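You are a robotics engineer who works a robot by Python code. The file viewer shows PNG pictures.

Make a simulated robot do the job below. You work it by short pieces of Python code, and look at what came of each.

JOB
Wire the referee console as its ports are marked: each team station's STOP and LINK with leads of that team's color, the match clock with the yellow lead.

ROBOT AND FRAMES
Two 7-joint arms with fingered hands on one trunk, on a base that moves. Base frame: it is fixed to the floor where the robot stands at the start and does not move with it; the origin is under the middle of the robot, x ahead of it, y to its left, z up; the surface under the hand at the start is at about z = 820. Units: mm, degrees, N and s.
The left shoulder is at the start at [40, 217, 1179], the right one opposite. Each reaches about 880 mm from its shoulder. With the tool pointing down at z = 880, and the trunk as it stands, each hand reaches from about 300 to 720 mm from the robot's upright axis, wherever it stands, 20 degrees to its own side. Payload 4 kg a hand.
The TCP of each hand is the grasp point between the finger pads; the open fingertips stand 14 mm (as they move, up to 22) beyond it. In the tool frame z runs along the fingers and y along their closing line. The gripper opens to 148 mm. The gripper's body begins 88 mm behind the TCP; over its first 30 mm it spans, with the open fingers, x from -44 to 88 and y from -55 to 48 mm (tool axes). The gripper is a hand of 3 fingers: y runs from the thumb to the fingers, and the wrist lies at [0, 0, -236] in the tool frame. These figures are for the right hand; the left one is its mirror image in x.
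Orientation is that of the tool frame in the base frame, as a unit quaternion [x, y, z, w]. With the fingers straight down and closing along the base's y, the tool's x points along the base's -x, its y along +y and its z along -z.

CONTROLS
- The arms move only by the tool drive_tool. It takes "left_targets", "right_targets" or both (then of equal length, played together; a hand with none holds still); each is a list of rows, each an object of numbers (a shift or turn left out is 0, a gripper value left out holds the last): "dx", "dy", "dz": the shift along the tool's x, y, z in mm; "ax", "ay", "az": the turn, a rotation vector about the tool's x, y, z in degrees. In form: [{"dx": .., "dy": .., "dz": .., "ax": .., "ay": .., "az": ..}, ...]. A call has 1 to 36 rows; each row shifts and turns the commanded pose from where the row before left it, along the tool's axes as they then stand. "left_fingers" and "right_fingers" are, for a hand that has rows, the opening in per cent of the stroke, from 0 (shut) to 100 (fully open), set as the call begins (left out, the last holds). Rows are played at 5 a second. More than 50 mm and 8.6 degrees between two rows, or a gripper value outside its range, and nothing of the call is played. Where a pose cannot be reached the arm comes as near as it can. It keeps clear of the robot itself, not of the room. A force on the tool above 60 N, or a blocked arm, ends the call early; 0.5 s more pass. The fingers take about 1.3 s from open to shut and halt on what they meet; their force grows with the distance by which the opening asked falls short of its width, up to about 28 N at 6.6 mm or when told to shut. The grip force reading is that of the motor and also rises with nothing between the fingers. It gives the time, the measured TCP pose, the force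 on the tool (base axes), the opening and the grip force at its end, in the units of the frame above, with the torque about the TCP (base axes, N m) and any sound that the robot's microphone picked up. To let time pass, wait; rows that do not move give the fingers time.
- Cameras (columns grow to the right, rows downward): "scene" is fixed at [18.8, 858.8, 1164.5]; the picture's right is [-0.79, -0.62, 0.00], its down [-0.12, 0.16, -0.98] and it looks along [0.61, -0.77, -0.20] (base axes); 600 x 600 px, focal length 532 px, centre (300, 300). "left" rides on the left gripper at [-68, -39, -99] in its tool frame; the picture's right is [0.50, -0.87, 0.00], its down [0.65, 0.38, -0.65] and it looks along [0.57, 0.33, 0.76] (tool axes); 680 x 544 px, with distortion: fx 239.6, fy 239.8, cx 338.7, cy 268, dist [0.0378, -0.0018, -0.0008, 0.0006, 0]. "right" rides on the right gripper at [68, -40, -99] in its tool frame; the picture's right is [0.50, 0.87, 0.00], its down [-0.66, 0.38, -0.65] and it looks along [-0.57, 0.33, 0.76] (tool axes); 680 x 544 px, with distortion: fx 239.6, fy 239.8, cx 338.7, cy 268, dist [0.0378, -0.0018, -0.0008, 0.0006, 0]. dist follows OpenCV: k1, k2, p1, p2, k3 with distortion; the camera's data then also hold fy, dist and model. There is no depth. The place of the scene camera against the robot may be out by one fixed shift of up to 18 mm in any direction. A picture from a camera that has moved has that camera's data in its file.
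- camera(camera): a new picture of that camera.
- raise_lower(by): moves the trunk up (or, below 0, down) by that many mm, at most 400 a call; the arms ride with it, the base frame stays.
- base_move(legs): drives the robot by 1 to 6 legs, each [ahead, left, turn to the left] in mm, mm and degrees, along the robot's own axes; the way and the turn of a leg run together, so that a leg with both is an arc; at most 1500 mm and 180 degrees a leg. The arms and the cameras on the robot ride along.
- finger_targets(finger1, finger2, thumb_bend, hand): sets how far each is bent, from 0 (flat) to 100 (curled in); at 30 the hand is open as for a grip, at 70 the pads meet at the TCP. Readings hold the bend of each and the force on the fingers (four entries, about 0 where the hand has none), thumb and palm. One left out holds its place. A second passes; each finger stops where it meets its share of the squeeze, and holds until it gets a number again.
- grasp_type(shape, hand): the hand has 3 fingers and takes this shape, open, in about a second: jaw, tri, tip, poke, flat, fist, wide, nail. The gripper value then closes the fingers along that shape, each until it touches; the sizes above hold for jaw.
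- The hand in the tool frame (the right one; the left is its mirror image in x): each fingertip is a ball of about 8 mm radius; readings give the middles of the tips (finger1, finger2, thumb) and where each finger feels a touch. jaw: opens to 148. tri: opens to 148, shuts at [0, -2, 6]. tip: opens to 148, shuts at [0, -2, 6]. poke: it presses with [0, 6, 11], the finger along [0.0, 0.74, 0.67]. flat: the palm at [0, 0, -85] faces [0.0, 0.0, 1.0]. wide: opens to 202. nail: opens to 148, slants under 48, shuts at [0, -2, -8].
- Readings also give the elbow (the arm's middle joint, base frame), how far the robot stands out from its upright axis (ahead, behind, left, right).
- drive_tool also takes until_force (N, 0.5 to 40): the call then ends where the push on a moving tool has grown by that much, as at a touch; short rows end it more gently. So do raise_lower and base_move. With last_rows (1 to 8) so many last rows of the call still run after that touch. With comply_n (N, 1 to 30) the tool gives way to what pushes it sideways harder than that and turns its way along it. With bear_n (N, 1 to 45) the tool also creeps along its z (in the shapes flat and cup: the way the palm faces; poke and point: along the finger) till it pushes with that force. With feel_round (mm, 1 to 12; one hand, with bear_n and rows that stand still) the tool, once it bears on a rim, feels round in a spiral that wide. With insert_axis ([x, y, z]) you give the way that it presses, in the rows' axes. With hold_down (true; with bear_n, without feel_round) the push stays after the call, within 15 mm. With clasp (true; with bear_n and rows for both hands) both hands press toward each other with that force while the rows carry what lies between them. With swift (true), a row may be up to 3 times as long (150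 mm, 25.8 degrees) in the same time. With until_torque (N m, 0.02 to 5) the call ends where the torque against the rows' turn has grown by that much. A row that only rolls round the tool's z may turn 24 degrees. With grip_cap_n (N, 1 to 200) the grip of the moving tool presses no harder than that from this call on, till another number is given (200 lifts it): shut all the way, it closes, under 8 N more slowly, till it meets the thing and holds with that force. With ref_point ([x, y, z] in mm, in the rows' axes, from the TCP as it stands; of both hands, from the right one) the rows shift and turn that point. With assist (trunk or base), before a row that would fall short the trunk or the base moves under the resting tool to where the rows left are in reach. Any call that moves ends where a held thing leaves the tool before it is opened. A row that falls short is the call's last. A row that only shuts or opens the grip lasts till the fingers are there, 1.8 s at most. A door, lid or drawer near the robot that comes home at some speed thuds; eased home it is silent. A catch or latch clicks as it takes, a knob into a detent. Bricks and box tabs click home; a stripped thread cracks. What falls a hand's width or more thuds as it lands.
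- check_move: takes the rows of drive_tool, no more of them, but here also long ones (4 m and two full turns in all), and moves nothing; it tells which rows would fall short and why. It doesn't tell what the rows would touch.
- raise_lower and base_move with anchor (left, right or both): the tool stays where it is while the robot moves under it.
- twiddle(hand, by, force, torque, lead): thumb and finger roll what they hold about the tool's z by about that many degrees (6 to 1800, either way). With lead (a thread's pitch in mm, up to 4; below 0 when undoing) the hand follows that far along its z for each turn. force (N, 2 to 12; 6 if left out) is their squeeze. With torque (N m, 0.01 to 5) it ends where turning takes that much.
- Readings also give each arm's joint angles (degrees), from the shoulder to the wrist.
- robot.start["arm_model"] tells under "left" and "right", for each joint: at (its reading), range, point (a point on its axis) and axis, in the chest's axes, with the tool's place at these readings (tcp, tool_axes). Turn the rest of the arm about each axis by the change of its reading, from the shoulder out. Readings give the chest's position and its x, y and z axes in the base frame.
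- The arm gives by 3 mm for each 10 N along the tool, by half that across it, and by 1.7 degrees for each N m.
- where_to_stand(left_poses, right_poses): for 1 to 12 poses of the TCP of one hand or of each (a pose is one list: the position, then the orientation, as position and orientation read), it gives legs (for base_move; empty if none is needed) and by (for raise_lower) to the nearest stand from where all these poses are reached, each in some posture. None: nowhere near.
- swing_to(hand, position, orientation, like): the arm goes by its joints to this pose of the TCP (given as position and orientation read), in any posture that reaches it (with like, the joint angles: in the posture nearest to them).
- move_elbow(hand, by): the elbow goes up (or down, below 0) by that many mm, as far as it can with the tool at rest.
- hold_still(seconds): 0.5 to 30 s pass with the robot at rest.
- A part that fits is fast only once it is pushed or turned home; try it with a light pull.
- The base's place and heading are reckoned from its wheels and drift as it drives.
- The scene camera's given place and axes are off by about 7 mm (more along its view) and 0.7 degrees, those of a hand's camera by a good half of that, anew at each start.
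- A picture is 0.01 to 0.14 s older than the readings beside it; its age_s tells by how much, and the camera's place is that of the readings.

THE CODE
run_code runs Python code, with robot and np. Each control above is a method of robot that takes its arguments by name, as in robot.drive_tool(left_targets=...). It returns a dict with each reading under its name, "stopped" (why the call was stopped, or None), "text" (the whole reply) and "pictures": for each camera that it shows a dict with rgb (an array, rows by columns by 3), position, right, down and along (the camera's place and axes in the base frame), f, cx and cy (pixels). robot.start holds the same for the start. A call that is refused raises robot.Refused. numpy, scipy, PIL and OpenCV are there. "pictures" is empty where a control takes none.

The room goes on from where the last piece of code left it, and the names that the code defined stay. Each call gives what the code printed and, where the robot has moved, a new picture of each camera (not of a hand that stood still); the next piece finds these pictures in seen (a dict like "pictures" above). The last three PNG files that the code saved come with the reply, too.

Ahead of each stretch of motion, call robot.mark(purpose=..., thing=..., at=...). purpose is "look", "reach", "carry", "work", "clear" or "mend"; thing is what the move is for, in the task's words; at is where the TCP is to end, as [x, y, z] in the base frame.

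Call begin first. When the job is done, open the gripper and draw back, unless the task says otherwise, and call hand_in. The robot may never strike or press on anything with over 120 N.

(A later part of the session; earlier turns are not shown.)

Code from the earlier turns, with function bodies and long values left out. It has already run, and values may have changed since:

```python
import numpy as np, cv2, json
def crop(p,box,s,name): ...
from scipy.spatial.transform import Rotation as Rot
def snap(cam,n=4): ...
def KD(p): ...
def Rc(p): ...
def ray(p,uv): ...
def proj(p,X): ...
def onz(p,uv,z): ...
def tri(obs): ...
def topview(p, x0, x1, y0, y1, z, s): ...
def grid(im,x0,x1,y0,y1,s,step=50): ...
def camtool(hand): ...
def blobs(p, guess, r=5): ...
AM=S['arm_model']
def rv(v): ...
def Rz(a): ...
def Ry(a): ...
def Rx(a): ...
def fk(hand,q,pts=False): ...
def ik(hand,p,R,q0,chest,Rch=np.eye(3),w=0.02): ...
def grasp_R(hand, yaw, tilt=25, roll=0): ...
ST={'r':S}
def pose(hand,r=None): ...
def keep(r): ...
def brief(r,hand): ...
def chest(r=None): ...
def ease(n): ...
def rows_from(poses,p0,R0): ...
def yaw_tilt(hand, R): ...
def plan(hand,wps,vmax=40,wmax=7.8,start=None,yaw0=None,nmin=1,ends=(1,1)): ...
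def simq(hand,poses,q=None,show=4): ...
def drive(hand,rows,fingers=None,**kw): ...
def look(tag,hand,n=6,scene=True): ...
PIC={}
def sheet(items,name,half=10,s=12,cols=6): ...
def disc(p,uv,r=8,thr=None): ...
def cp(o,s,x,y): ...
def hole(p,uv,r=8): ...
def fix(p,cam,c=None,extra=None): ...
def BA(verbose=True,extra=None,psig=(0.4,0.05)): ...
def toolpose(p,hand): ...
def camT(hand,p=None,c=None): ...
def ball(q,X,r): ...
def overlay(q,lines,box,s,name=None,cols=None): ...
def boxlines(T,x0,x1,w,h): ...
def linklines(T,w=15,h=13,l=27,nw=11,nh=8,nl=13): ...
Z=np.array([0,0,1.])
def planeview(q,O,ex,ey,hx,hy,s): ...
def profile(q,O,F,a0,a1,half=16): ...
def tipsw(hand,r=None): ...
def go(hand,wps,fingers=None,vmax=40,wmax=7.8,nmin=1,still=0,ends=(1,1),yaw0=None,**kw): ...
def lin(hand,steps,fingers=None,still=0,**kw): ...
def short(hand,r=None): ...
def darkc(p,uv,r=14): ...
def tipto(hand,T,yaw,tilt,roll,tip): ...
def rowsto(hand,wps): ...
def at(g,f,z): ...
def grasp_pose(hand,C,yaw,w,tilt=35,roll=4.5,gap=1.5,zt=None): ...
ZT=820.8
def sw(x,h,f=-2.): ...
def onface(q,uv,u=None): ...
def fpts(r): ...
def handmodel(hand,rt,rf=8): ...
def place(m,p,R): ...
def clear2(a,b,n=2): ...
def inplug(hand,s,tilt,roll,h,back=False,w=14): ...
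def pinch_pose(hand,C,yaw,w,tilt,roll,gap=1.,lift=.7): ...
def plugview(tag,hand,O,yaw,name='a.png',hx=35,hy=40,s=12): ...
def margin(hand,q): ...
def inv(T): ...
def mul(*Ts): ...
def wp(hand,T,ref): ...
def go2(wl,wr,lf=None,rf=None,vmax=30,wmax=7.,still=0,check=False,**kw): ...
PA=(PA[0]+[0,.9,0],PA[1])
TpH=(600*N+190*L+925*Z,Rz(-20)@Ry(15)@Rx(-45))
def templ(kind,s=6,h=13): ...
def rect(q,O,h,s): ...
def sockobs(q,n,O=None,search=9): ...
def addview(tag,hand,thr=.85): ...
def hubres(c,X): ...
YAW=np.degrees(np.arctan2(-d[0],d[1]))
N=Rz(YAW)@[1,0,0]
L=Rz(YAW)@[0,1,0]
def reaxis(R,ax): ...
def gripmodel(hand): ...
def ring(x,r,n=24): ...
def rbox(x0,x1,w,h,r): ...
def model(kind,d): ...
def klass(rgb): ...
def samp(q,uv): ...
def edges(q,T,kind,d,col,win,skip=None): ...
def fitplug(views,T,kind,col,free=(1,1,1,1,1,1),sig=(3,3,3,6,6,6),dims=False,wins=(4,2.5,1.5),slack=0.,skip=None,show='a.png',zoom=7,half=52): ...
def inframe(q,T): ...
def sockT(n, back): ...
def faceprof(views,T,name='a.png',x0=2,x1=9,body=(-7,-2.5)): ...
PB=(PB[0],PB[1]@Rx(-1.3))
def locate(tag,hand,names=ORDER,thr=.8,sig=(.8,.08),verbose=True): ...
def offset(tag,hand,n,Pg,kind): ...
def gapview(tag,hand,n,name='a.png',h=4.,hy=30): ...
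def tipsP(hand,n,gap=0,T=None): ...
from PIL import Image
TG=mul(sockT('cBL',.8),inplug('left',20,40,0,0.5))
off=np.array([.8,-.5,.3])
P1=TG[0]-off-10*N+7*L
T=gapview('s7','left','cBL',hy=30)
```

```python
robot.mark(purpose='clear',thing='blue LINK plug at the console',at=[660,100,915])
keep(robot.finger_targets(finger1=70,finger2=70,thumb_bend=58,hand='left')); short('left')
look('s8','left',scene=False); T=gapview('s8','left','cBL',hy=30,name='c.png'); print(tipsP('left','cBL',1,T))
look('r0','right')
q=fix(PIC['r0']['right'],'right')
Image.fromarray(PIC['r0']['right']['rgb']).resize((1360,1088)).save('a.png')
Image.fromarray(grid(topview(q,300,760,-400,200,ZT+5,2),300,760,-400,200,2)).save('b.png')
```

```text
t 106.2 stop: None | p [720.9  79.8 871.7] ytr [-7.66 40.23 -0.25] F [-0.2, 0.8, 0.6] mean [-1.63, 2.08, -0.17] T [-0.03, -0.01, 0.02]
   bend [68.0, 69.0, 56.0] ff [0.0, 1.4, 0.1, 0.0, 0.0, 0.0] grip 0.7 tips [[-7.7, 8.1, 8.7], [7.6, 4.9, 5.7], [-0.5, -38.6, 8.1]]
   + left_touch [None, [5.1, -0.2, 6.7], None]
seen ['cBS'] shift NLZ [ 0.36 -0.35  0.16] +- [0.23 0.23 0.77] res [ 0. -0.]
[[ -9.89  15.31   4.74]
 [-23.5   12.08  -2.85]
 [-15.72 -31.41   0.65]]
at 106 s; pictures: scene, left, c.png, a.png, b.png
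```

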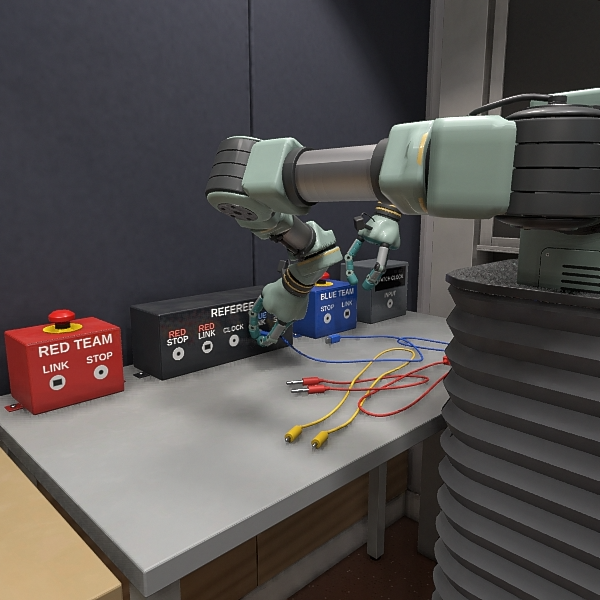

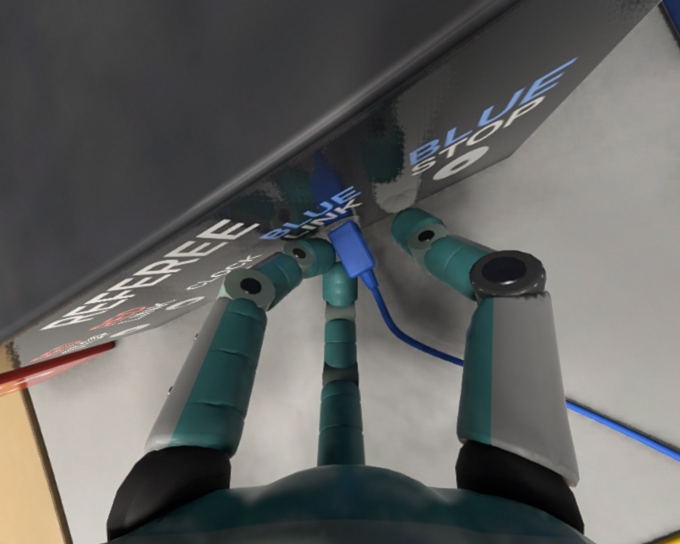

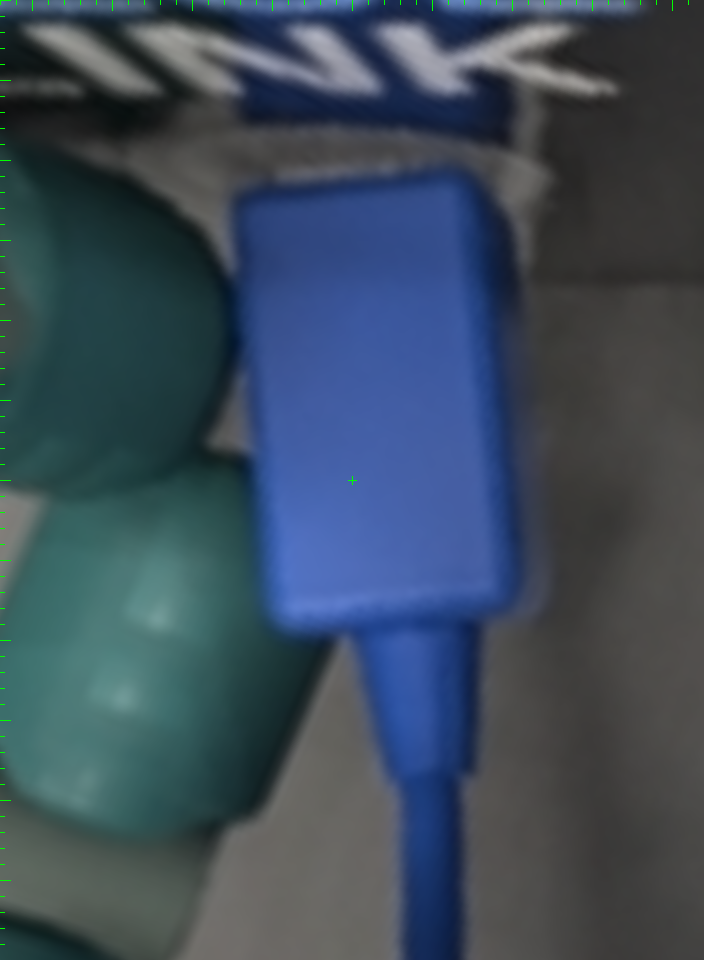

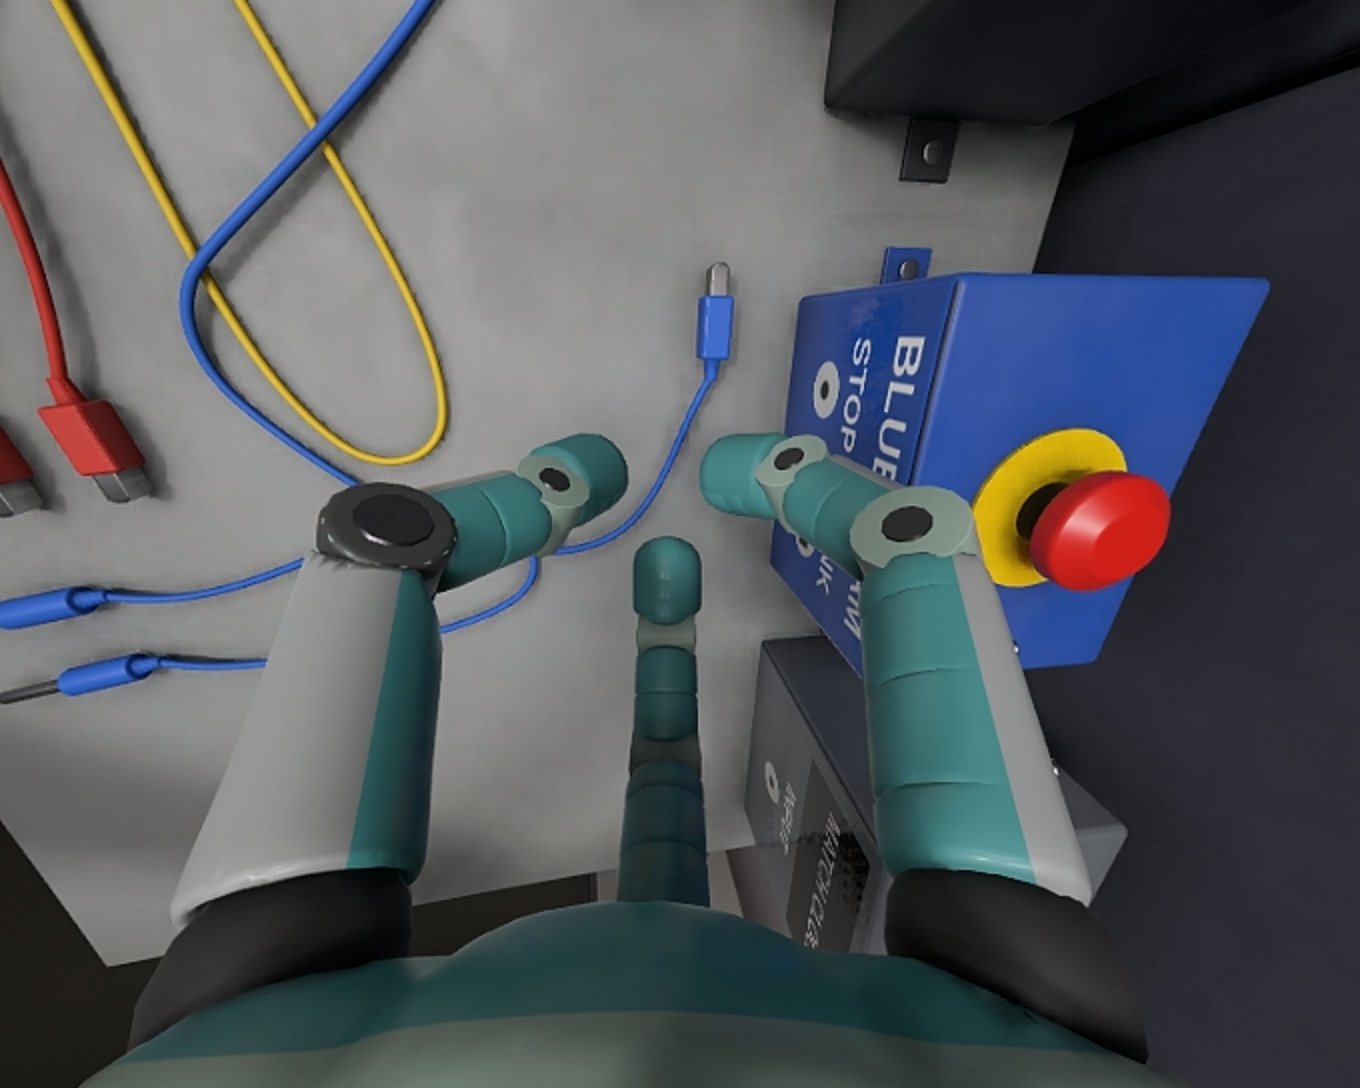

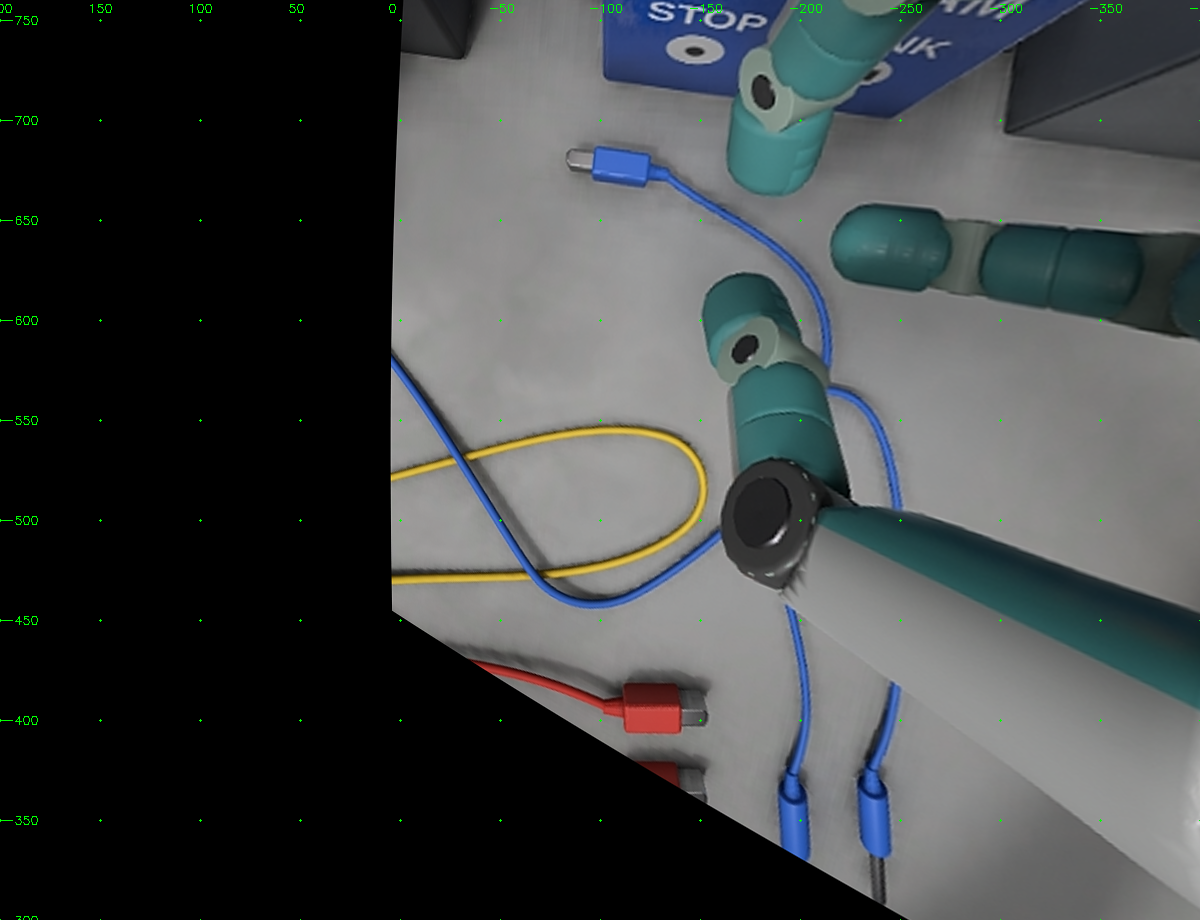

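```python
BOX={'blue':(-152,-5,934),'con':(68,392,945),'red':(466,614,934),'clk':(-369,-207,970)}
def boxclear(m,n=2):
    P_,l=m; u=P_[:,:3]@N; v=P_[:,:3]@L; z=P_[:,2]; res=[]
    for k,(v0,v1,zt) in BOX.items():
        d=np.c_[728.5-u,np.maximum(v0-v,v-v1),z-zt]; D=np.linalg.norm(np.maximum(d,0),axis=1)+np.minimum(d.max(1),0)-P_[:,3]
        i=np.argmin(D); res.append((round(float(D[i]),1),k,str(l[i])))
    for k,vb in(('btnB',-78),('btnR',540)):
        d=np.c_[np.hypot(u-782,v-vb)-22,z-968]; D=np.linalg.norm(np.maximum(d,0),axis=1)-P_[:,3]; i=np.argmin(D); res.append((round(float(D[i]),1),k,str(l[i])))
    return sorted(res)[:n]
T=locate('r0','right'); q=inframe(camT('right',PIC['r0']['right']),inv(T))
T0=(np.array([678.5,-97,ZT+7.6]),Rz(82)@Rx(90))
TL2=fitplug([q],T0,'L',1,free=(1,0,1,0,1,0),sig=(3,3,3,6,8,6))
print(TL2[0],TL2[0]@np.array([N,L]).T,np.degrees(np.arctan2(TL2[1][1,0],TL2[1][0,0])), T[0]-pose('right')[0])
```

```text
seen ['BS', 'CK'] shift NLZ [0.04 0.07 0.03] +- [0.33 0.3  0.47] res [-0.1 -0.   0.1  0. ]
fit n [96] rms px 0.38 d [ 0.41  0.   -0.53  0.   -1.03 -0.  ] +- [0.12 0.   0.08 0.   0.25 0.  ]
[678.03 -96.52 828.4 ] [684.85  -4.64] 80.96880202177708 [ 1.08 -0.84 -0.24]
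at 106 s; pictures: a.png
```

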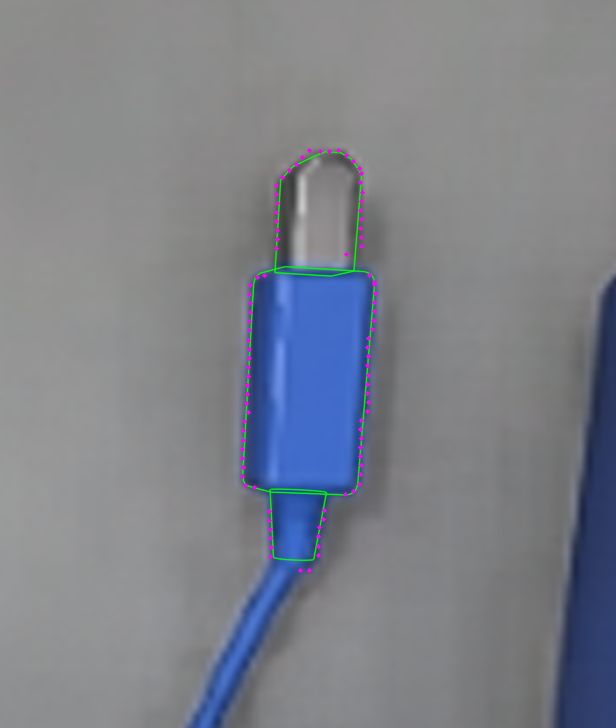

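```python
F2=TL2[1][:,0]; Cc=TL2[0]-9.7*F2
hm=handmodel('right',33)
c,Rch=chest(); q0=np.array(ST['r']['right_joint angles'])
for yaw in(81,72,64,56):
    for tilt in(5,15):
        for ro in(3,8,13):
            P_,R_,rr_=pinch_pose('right',Cc,yaw,13.7,tilt,ro)
            q_,e=ik('right',P_,R_,q0,c,Rch)
            tz=(P_+np.array([[7.8,3.9,5.7],[-7.8,3.9,5.7],[0,-23,6]])@R_.T)[:,2]-ZT
            print(yaw,tilt,ro,boxclear(place(hm,P_,R_)),tz.round(1),q_.round(),round(e,1))
```

```text
81 5 3 [(-8.8, 'blue', 'palm'), (25.7, 'btnB', 'palm')] [15.7 14.4 13.3] [  87.   15. -109.   50.  -99.   80. -169.] 0.0
81 5 8 [(0.5, 'blue', 'palm'), (34.0, 'btnB', 'palm')] [18.  16.6 13.3] [  89.   19. -110.   60. -103.   74. -159.] 0.0
81 5 13 [(10.1, 'blue', 'palm'), (42.5, 'btnB', 'palm')] [20.1 18.8 13.1] [  89.   22. -111.   68. -108.   68. -150.] 0.0
81 15 3 [(-9.1, 'blue', 'palm'), (22.6, 'btnB', 'palm')] [17.4 13.4 13.7] [  86.   20. -107.   53.  -90.   73. -172.] 4.1
81 15 8 [(-1.1, 'blue', 'palm'), (30.4, 'btnB', 'palm')] [19.7 15.7 13.7] [  85.   24. -103.   60.  -97.   70. -166.] 0.0
81 15 13 [(6.9, 'blue', 'palm'), (38.4, 'btnB', 'palm')] [21.8 17.9 13.5] [  86.   27. -104.   68. -102.   63. -158.] 0.0
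72 5 3 [(-6.0, 'blue', 'palm'), (31.5, 'btnB', 'palm')] [15.7 14.4 13.3] [  88.   16. -109.   52. -100.   79. -158.] 0.0
72 5 8 [(2.1, 'blue', 'palm'), (40.1, 'btnB', 'palm')] [18.  16.6 13.3] [  89.   19. -110.   61. -105.   74. -149.] 0.0
72 5 13 [(11.0, 'blue', 'palm'), (48.9, 'btnB', 'palm')] [20.1 18.8 13.1] [  90.   21. -111.   69. -111.   69. -139.] 0.0
72 15 3 [(-5.1, 'blue', 'palm'), (31.3, 'btnB', 'palm')] [17.4 13.4 13.7] [  85.   22. -103.   56.  -96.   74. -161.] 0.0
72 15 8 [(4.5, 'blue', 'palm'), (39.4, 'btnB', 'palm')] [19.7 15.7 13.7] [  86.   25. -104.   64. -100.   67. -152.] 0.0
72 15 13 [(14.0, 'blue', 'palm'), (47.6, 'btnB', 'palm')] [21.8 17.9 13.5] [  86.   27. -106.   71. -106.   62. -143.] 0.0
64 5 3 [(-5.0, 'blue', 'palm'), (36.9, 'btnB', 'palm')] [15.7 14.4 13.3] [  88.   16. -110.   53. -101.   79. -149.] 0.0
64 5 8 [(1.7, 'blue', 'palm'), (45.6, 'btnB', 'palm')] [18.  16.6 13.3] [  89.   19. -111.   62. -106.   74. -139.] 0.0
64 5 13 [(10.1, 'blue', 'palm'), (52.1, 'con', 'f+2')] [20.1 18.8 13.1] [  90.   20. -112.   69. -113.   71. -130.] 0.0
64 15 3 [(-2.4, 'blue', 'palm'), (36.9, 'btnB', 'palm')] [17.4 13.4 13.7] [  85.   23. -104.   60.  -98.   71. -149.] 0.0
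64 15 8 [(6.2, 'blue', 'f+2'), (45.3, 'btnB', 'palm')] [19.7 15.7 13.7] [  86.   25. -105.   67. -104.   66. -140.] 0.0
64 15 13 [(11.0, 'blue', 'f+2'), (53.8, 'btnB', 'palm')] [21.8 17.9 13.5] [  87.   27. -106.   74. -111.   62. -131.] 0.0
56 5 3 [(-4.6, 'blue', 'palm'), (30.1, 'con', 'cam')] [15.7 14.4 13.3] [  88.   16. -110.   54. -102.   79. -140.] 0.0
56 5 8 [(1.6, 'blue', 'palm'), (37.8, 'con', 'cam')] [18.  16.6 13.3] [  89.   18. -111.   62. -108.   75. -131.] 0.0
56 5 13 [(6.6, 'blue', 'f+2'), (45.6, 'con', 'cam')] [20.1 18.8 13.1] [  90.   20. -112.   69. -114.   73. -122.] 0.0
56 15 3 [(-1.0, 'blue', 'palm'), (40.0, 'btnB', 'palm')] [17.4 13.4 13.7] [  86.   24. -104.   63. -101.   69. -137.] 0.0
56 15 8 [(4.1, 'blue', 'f+2'), (48.9, 'btnB', 'palm')] [19.7 15.7 13.7] [  87.   26. -106.   70. -107.   66. -128.] 0.0
56 15 13 [(8.6, 'blue', 'f+2'), (58.0, 'btnB', 'palm')] [21.8 17.9 13.5] [  87.   27. -107.   76. -115.   64. -120.] 0.0
at 106 s; pictures: none, as the robot has not moved
```

```python
def flat(T): return [float(x) for x in np.r_[T[0],Rot.from_matrix(T[1]).as_quat()]]
Pa,Ra,_=pinch_pose('right',Cc,72,13.7,15,9,gap=4)
Pb,Rb_,_=pinch_pose('right',Cc-22*N,72,13.7,15,3,gap=0)
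TI=mul(sockT('BL',0),inv(PB))
print(boxclear(place(hm,Pa,Ra)),boxclear(place(hm,Pb,Rb_)))
print(robot.where_to_stand(left_poses=[flat(TI)],right_poses=[flat((Pa,Ra)),flat((Pb,Rb_))])['text'][:400])
ql=np.array(ST['r']['left_joint angles']); qr=np.array(ST['r']['right_joint angles'])
print(AM['left']['range'])
for s in(80,120,160,200,240):
    a,ea=ik('left',TI[0]+s*L,TI[1],ql,c,Rch); b,eb=ik('right',Pa+s*L,Ra,qr,c,Rch); b2,eb2=ik('right',Pb+s*L,Rb_,qr,c,Rch)
    print(s,a.round(),round(ea,1),b.round(),round(eb,1),b2.round(),round(eb2,1))
    rows=rows_from([(TI[0]+s*L-30*N+60*Z,TI[1]),(TI[0]+s*L-30*N,TI[1]),(TI[0]+s*L,TI[1])],*pose('left'))
    rows2=rows_from([(Pa+s*L+100*Z,Ra),(Pa+s*L,Ra),(Pb+s*L,Rb_)],*pose('right'))
    print('   L:',robot.check_move(left_targets=rows)['text'][:300]); print('   R:',robot.check_move(right_targets=rows2)['text'][:300])
```

```text
[(3.8, 'blue', 'palm'), (38.0, 'btnB', 'palm')] [(14.5, 'blue', 'palm'), (54.1, 'btnB', 'palm')]
legs: [[75.0, -75.0, 0.0]]
by: -200.0
[[-66.0, 170.0], [-23.0, 147.0], [-147.0, 147.0], [2.0, 144.0], [-164.0, 164.0], [-164.0, 164.0], [-172.0, 172.0]]
80 [  84.  -11. -109.   59. -146.   66.  -18.] 0.0 [  86.   16. -105.   61. -103.   67. -144.] 0.0 [  86.   16. -104.   63.  -99.   71. -147.] 0.0
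   L: every row is in reach
left fingertips at the last pose, as now bent (base frame): [[708.0, -112.0, 865.0], [695.0, -114.0, 858.0], [694.0, -157.0, 867.0]]
   R: every row is in reach
right fingertips at the last pose, as now bent (base frame): [[689.0, -14.0, 841.0], [679.0, -45.0, 832.0], [656.0, -20.0, 834.0]]
120 [  86.   -4. -110.   68. -148.   66.  -15.] 0.0 [  85.   10. -105.   58. -103.   67. -142.] 0.0 [  85.   11. -104.   59. -100.   71. -145.] 0.0
   L: every row is in reach
left fingertips at the last pose, as now bent (base frame): [[714.0, -72.0, 866.0], [700.0, -74.0, 858.0], [700.0, -118.0, 867.0]]
   R: every row is in reach
right fingertips at the last pose, as now bent (base frame): [[694.0, 26.0, 841.0], [685.0, -6.0, 832.0], [661.0, 19.0, 834.0]]
160 [  87.    2. -111.   75. -150.   66.  -13.] 0.0 [  85.    5. -105.   53. -103.   68. -142.] 0.0 [  85.    6. -104.   55. -100.   72. -144.] 0.0
   L: every row is in reach
left fingertips at the last pose, as now bent (base frame): [[719.0, -33.0, 866.0], [706.0, -34.0, 858.0], [705.0, -78.0, 867.0]]
   R: every row is in reach
right fingertips at the last pose, as now bent (base frame): [[700.0, 65.0, 841.0], [690.0, 34.0, 832.0], [666.0, 59.0, 834.0]]
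200 [  87.    8. -111.   81. -152.   65.  -12.] 0.0 [  84.   -2. -105.   46. -102.   69. -143.] 0.0 [  84.   -1. -104.   48.  -99.   73. -144.] 0.0
   L: every row is in reach
left fingertips at the last pose, as now bent (base frame): [[724.0, 7.0, 866.0], [711.0, 5.0, 858.0], [711.0, -39.0, 867.0]]
   R: right hand would fall short: row 2, 3 (row 2: the arm would meet the other arm; short by 9.0 mm and 0.0 degrees; the last pose is in reach with the trunk moved by -50.0 mm; with assist the robot looks for a place from which the rows are in reach)
right fingertips at the last pose, as now bent (base 
240 [  88.   14. -112.   86. -153.   64.  -12.] 0.0 [  83.  -10. -104.   35. -101.   70. -146.] 0.0 [  83.   -8. -103.   38.  -99.   74. -147.] 0.0
   L: every row is in reach
left fingertips at the last pose, as now bent (base frame): [[730.0, 47.0, 866.0], [717.0, 45.0, 858.0], [716.0, 1.0, 867.0]]
   R: right hand would fall short: row 2, 3 (row 2: the arm would meet the other arm; short by 14.0 mm and 0.0 degrees; the last pose is in reach with the trunk moved by -50.0 mm; with assist the robot looks for a place from which the rows are in reach)
right fingertips at the last pose, as now bent (base
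at 106 s; pictures: scene
```

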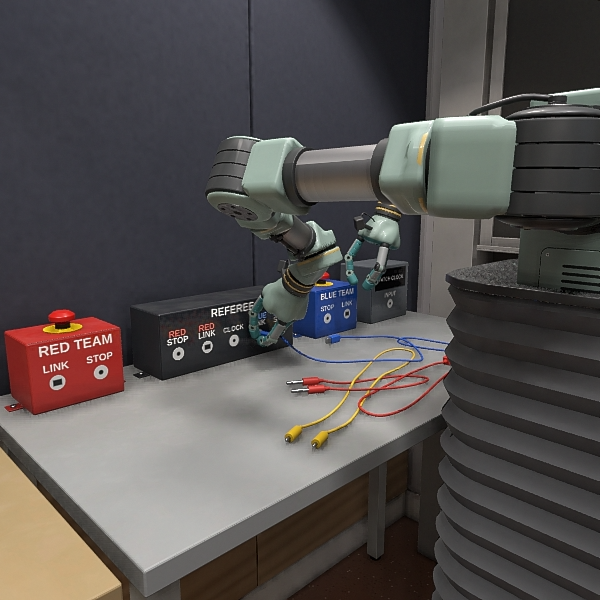

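```python
SH=-180
TpH2=(600*N+(190+SH)*L+925*Z,TpH[1])
TA=mul(TpH2,(np.zeros(3),Rx(90)),inv(PA)); TB=mul(TpH2,inplug('left',20,45,0,1))
print('TA',wp('right',TA,0),'TB',wp('left',TB,0))
TBw=(TB[0]-95*TB[1][:,2],TB[1])
hl=handmodel('left',33)
print(clear2(place(hl,*TBw),place(hm,Pa,Ra)),clear2(place(hl,*TBw),place(hm,Pb,Rb_)),clear2(place(hl,*TBw),place(hm,*pose('right'))))
p,R=pose('left')
wl=[(p+5*L,*yaw_tilt('left',R)),(p+8*L-22*R[:,2],*yaw_tilt('left',R)),(p+25*L-70*R[:,2],-12,40,-8),wp('left',(TBw[0]-SH*L,TBw[1]),0)]
poses,rows=plan('left',wl,vmax=32,wmax=7.5)
simq('left',poses,show=3)
print([boxclear(place(hl,*x),1) for x in poses[:4]], robot.check_move(left_targets=rows)['text'][:200])
print([np.round([r_['dx'],r_['dy'],r_['dz']],1) for r_ in rows])
```

```text
TA (array([584.17, -76.92, 933.71]), np.float64(-34.28916760572866), np.float64(-5.515973040958136), np.float64(43.070043185319406)) TB (array([576.57, -53.01, 929.18]), np.float64(-5.489181300930135), np.float64(24.246429016315197), np.float64(-43.07951714187092))
[(('f-nail', 'cam'), 86.1), (('thnail', 'cam'), 86.8)] [(('thnail', 'cam'), 75.0), (('f-nail', 'cam'), 76.4)] [(('thnail', 'th2'), 93.3), (('thnail', 'th1'), 94.3)]
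0 [714.  88. 881.] [  92.   16. -116.   91. -153.   71.  -13.] 0.0
3 [658. 126. 944.] [  97.   34. -110.  113. -151.   65.   -9.] 0.0
6 [595. 169. 984.] [  96.   52. -103.  123. -131.   51.  -11.] 0.0
8 [568. 188. 992.] [  94.   60. -101.  126. -119.   42.  -14.] 0.0
[[(14.8, 'con', 'f-1')], [(33.5, 'con', 'f-1')], [(52.2, 'con', 'f-1')], [(76.1, 'con', 'f-1')]] every row is in reach
left fingertips at the last pose, as now bent (base frame): [[578.0, 190.0, 983.0], [563.0, 186.0, 982.0], [569.0, 154.0, 1013.0]]
[array([  0.1,   7.2, -11.6]), array([ -0.9,   6.6, -30.5]), array([  1. ,  10.4, -29.6]), array([  5.6,   7.6, -30. ]), array([  7.3,   6. , -29.9]), array([  9.3,   4.6, -26.8]), array([ 10.9,   3.9, -22.6]), array([ 12. ,   4. , -19.1]), array([ 7. ,  2.4, -9.2])]
at 106 s; pictures: scene
```

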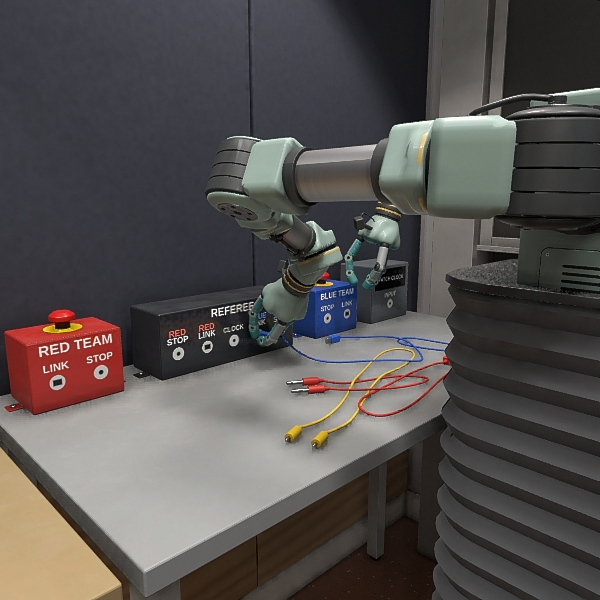

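```python
def leave(hand,side,wps,vmax=32,wmax=7.5,fingers=None):
    """first one row sideways off the plug, then along wps"""
    p,R=pose(hand); poses,rows=plan(hand,wps,vmax=vmax,wmax=wmax,start=(p+side,R))
    rows=rows_from([(p+side,R)],p,R)+rows
    r=drive(hand,rows,fingers)
    if r['stopped'] and 'left the tool' in r['stopped']:
        print(r['stopped']); p=pose(hand)[0]; k=int(np.argmin([np.linalg.norm(w[0]-p) for w in wps]))
        r=go(hand,wps[min(k+(np.linalg.norm(wps[k][0]-p)<12),len(wps)-1):],vmax=vmax,wmax=wmax)
    return r
r=leave('left',4.5*L,wl[1:]); short('left')
look('s9','left')
crop(PIC['s9']['scene'],(200,290,380,400),6,'a.png')
```

```text
t 109.5 stop: None | p [568.3 188.6 991.4] ytr [ -5.4   23.95 -42.96] F [-0.9, -0.3, 0.5] mean None T [0.0, 0.02, -0.05]
   bend [69.0, 70.0, 57.0] ff [0.0, 0.0, 0.1, 0.1, 0.0, 0.0] grip 0.1 tips [[-7.5, 4.0, 5.5], [6.9, 3.9, 6.8], [0.7, -32.7, 5.9]]
   + left joints allow a turn about the tool's z of [210.0, -250.0]
at 109 s; pictures: scene, left, a.png
```

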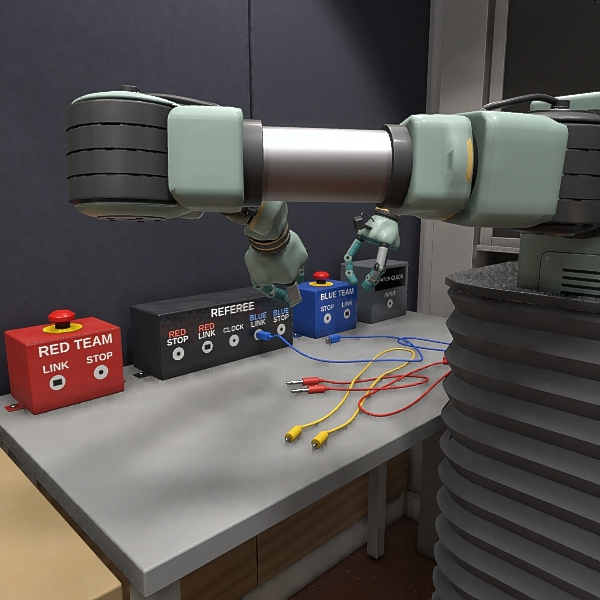

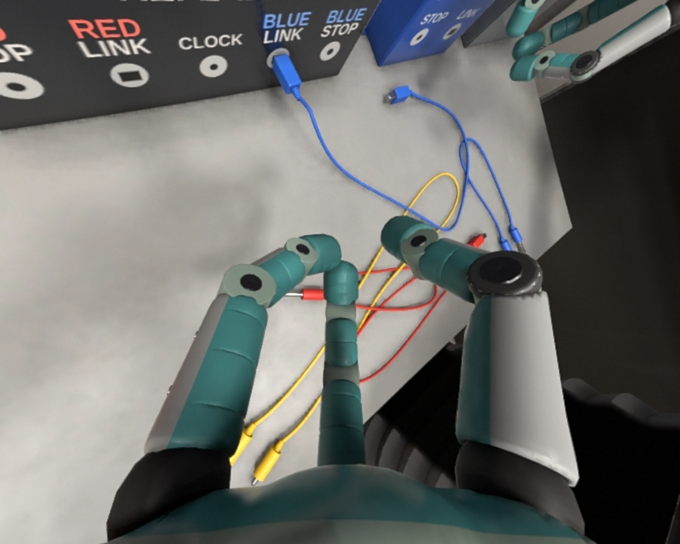

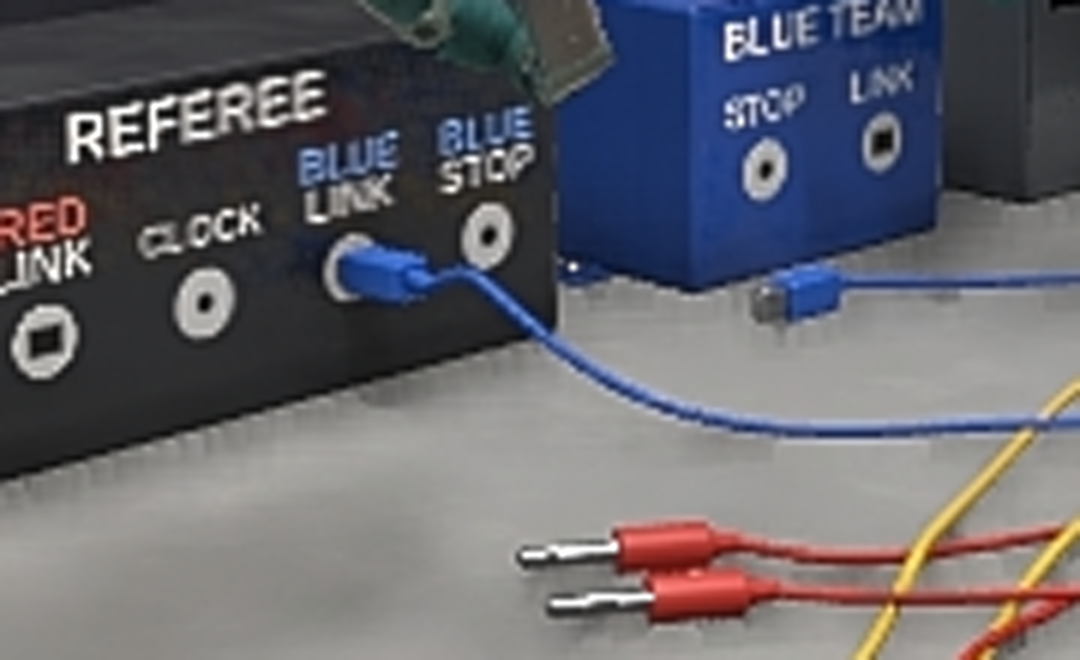

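```python
robot.mark(purpose='reach',thing='second blue LINK plug',at=[float(v) for v in Pb])
r=keep(robot.base_move(legs=[[0,-180,0]],anchor='right')); short('right'); print(r['robot x, y, heading'],r['right_joint angles'],r['left_position'])
keep(robot.finger_targets(finger1=70,finger2=70,thumb_bend=57,hand='right'))
look('r1','right'); look('l1','left',scene=False)
T=locate('r1','right',sig=(5,.5)); print(T[0]-pose('right')[0], np.degrees(Rot.from_matrix(T[1]@pose('right')[1].T).as_rotvec()))
Tl=locate('l1','left',sig=(5,.5)); print(Tl[0]-pose('left')[0], np.degrees(Rot.from_matrix(Tl[1]@pose('left')[1].T).as_rotvec()))
q=fix(PIC['r1']['right'],'right')
TL2n=fitplug([q],TL2,'L',1,free=(1,0,1,0,1,0),sig=(3,3,3,6,8,6),wins=(6,3,1.5)); print(TL2n[0],TL2[0])
```

```text
t 113.5 stop: None | p [ 625.3 -149.6  960.2] ytr [54.87 19.78 -0.15] F [-0.1, 0.5, -0.7] mean None T [-0.01, -0.01, 0.02]
   bend [64.0, 64.0, 64.0] ff [0.1, 0.0, 0.0, 0.0, 0.0, 0.1] grip 0.0 tips [[16.5, 10.3, 5.1], [-16.4, 9.3, 5.6], [-0.2, -18.9, 5.3]]
[39.2, -60.9, -8.1] [97.0, 19.2, -100.1, 81.1, -102.6, 74.7, -113.3] [542.3, 10.2, 990.7]
seen ['BS', 'CK'] shift NLZ [ 0.4  -1.11 -0.04] +- [1.31 0.72 1.94] res [ 0.  0. -0. -0.]
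[ 1.63 -0.77  0.09] [ 0.07 -0.15  0.05]
seen ['cBS', 'BS', 'BL', 'CK'] shift NLZ [ 0.07 -0.62  0.99] +- [1.25 0.53 1.76] res [-0. -0.  0.  0.  0. -0. -0. -0.]
[0.95 0.15 1.1 ] [ 0.14 -0.07  0.26]
fit n [96] rms px 0.35 d [ 1.05  0.   -0.67  0.    0.2  -0.  ] +- [0.14 0.   0.08 0.   0.26 0.  ]
[677.54 -95.38 828.4 ] [678.03 -96.52 828.4 ]
at 115 s; pictures: scene, left, a.png
```

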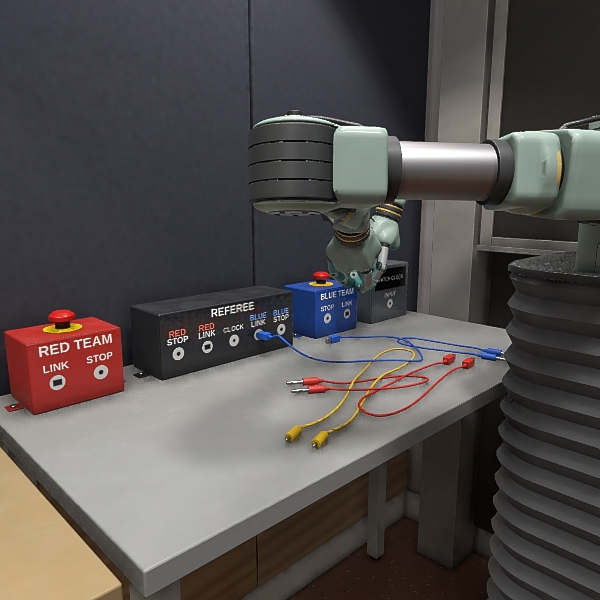

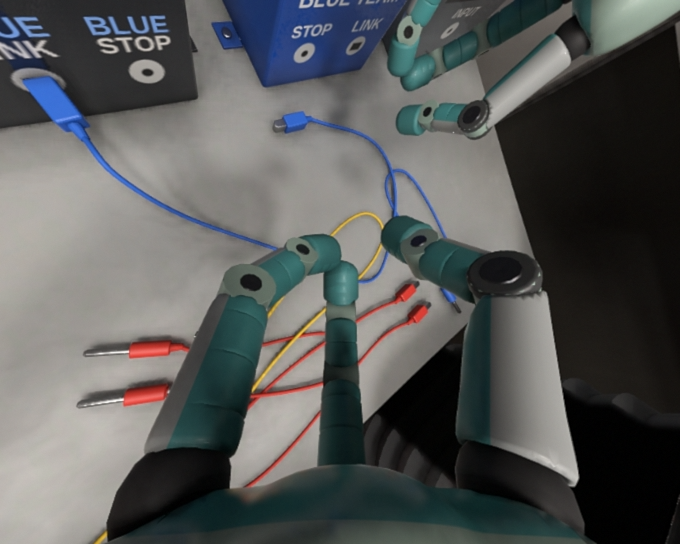

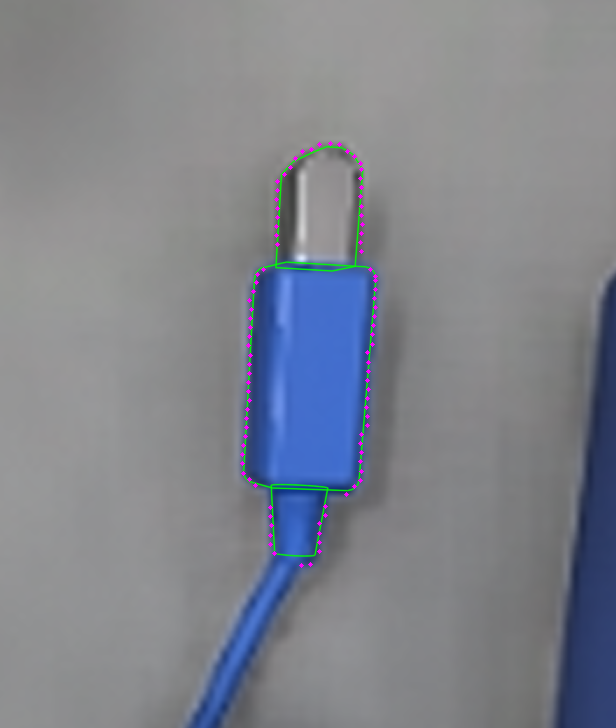

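```python
Cc=TL2n[0]-9.7*TL2n[1][:,0]
Pa,Ra,ra=pinch_pose('right',Cc,74,13.7,15,11,gap=3.5,lift=1.2)
Pm,Rm,rm=pinch_pose('right',Cc-7*N,73,13.7,15,7,gap=0,lift=1.2)
Pb,Rb_,rb=pinch_pose('right',Cc-19*N,72,13.7,15,3,gap=0,lift=1.0)
wr=[(Pa-45*Ra[:,2]-4*N,72,15,ra),(Pa-15*Ra[:,2],74,15,ra),(Pa,74,15,ra)]
poses,rows=plan('right',wr,vmax=24,wmax=7)
hl_=place(gripmodel('left'),*pose('left'))
print([boxclear(place(hm,*x),1)[0][0] for x in poses],[clear2(place(hm,*x),hl_,1)[0][1] for x in poses])
p2,rows2=plan('right',[(Pm,73,15,rm),(Pb,72,15,rb)],vmax=5,wmax=3,start=(Pa,Ra))
print([boxclear(place(hm,*x),1)[0][0] for x in p2],len(rows),len(rows2))
print(robot.check_move(right_targets=rows+rows2)['text'][:200])
r=drive('right',rows); short('right')
look('r2','right',scene=False); plugview('r2','right',Cc,81)
```

```text
[66.7, 51.8, 39.4, 29.2, 19.0, 13.2, 7.8] [92.2, 76.5, 66.5, 64.4, 66.5, 74.2, 79.5]
[8.3, 9.3, 10.3, 11.1, 11.9, 12.4] 7 6
every row is in reach
right fingertips at the last pose, as now bent (base frame): [[674.0, -100.0, 839.0], [668.0, -114.0, 835.0], [635.0, -95.0, 835.0]]
t 117.1 stop: None | p [ 688.9 -111.9  845.1] ytr [ 74.15  14.81 -11.07] F [-0.3, 0.5, -1.1] mean None T [-0.01, -0.02, -0.03]
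   bend [70.0, 69.0, 56.0] ff [0.1, 0.0, 0.0, 0.1, 0.1, 0.0] grip 0.0 tips [[8.0, 4.1, 5.2], [-8.4, 3.8, 5.7], [0.6, -33.5, 5.7]]
   + right joints allow a turn about the tool's z of [330.0, -30.0]
at 117 s; pictures: scene, right, a.png
```

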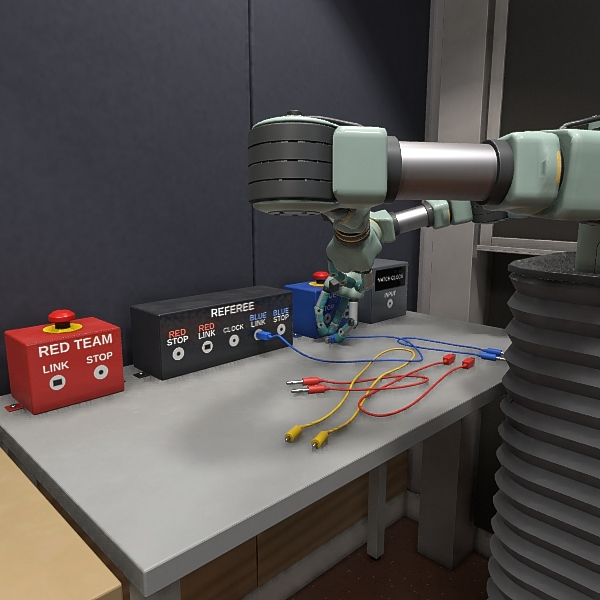

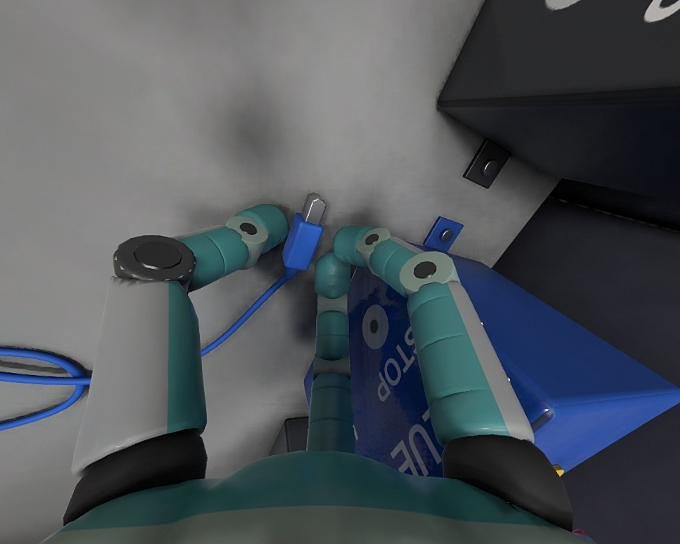

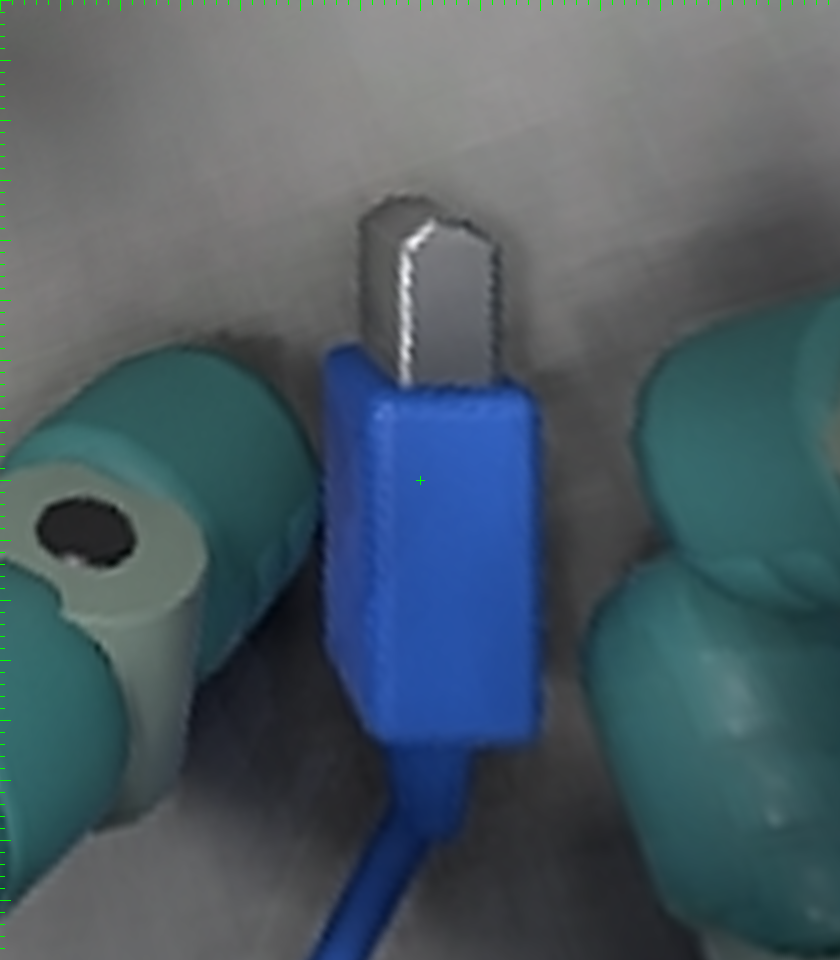

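```python
print(Pa,Pm,Pb)
r=go('right',[(Pm,73,15,rm),(Pb,72,15,rb)],vmax=5,wmax=3); short('right'); print(r['right_touch'] if 'right_touch' in r else None)
look('r3','right',scene=False); plugview('r3','right',Cc-19*N,72)
print(tipsw('right')[:,2]-ZT)
```

```text
[ 687.29 -109.88  844.95] [ 677.28 -108.23  843.54] [ 665.69 -106.88  841.82]
t 118.6 stop: None | p [ 664.3 -105.1  842. ] ytr [72.12 15.2  -2.98] F [0.5, -0.4, -0.1] mean None T [0.01, 0.03, -0.01]
   bend [70.0, 69.0, 56.0] ff [0.0, 0.1, 0.0, 0.1, 0.1, 0.0] grip 0.1 tips [[8.0, 4.1, 5.2], [-8.4, 3.8, 5.7], [0.6, -33.5, 5.7]]
   + right joints allow a turn about the tool's z of [320.0, -20.0]
None
[18.5  13.71 14.13]
at 119 s; pictures: scene, right, a.png
```

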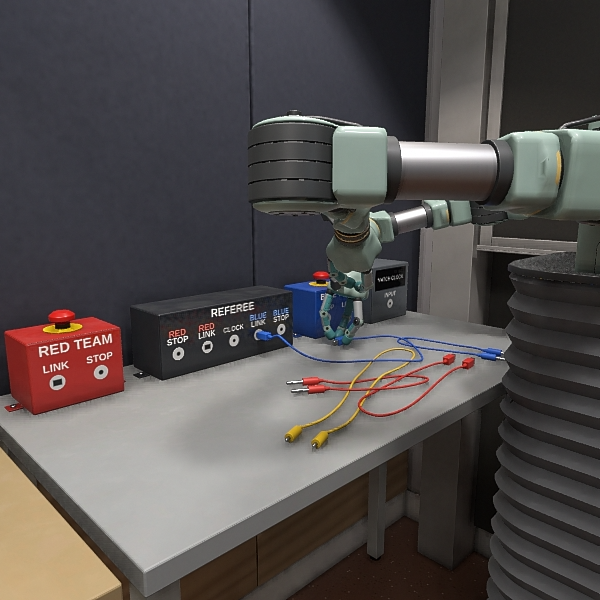

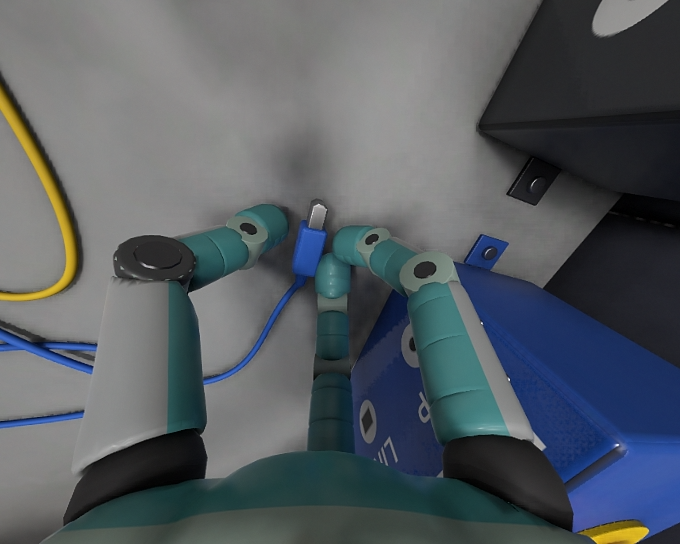

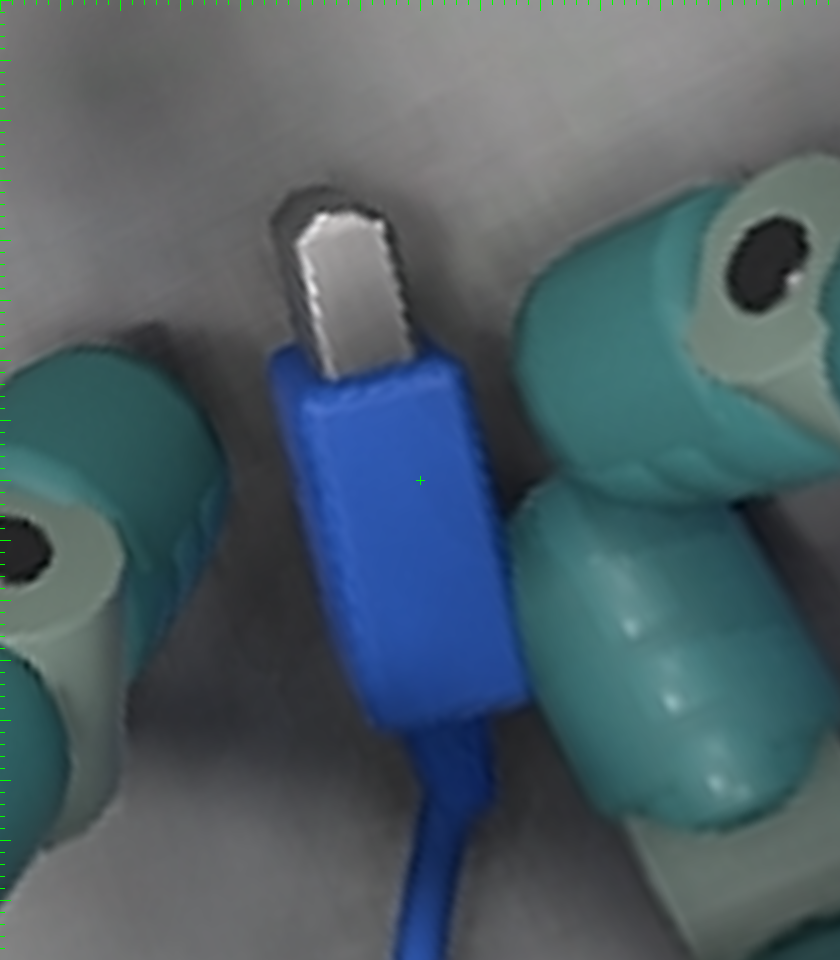

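```python
keep(robot.finger_targets(thumb_bend=76,hand='right')); short('right')
look('r4','right',scene=False); plugview('r4','right',Cc-19*N,72,name='b.png')
q=camT('right',PIC['r4']['right'])
Pg0=(PA[0]+2*PA[1][:,0],PA[1]@Rx(90))
PA2=fitplug([q],Pg0,'L',1,sig=(3,2,2,6,8,6),wins=(6,3,1.5))
print(PA2[0],Rot.from_matrix(Pg0[1].T@PA2[1]).as_rotvec(degrees=True))
```

```text
t 119.7 stop: None | p [ 664.7 -104.7  842.8] ytr [72.3  15.33 -2.81] F [-0.1, 0.4, 2.0] mean [-0.28, 0.22, 1.2] T [0.07, -0.01, 0.01]
   bend [68.0, 67.0, 68.0] ff [11.0, 11.5, 0.0, 0.0, 21.6, 0.1] grip 21.6 tips [[6.7, 9.1, 7.6], [-8.2, 10.5, 6.7], [0.3, -15.4, 7.6]]
   + right_touch [[6.6, 4.3, 11.0], [-8.2, 4.7, 7.1], [-0.1, -9.6, 8.7]]
fit n [59] rms px 0.69 d [-2.87 -4.91  0.94 -9.33 -2.07 -9.65] +- [0.27 0.56 0.21 1.13 0.37 1.54]
[ 5.4  -1.75 18.29] [-9.33 -2.07 -9.65]
at 120 s; pictures: scene, right, b.png, a.png
```

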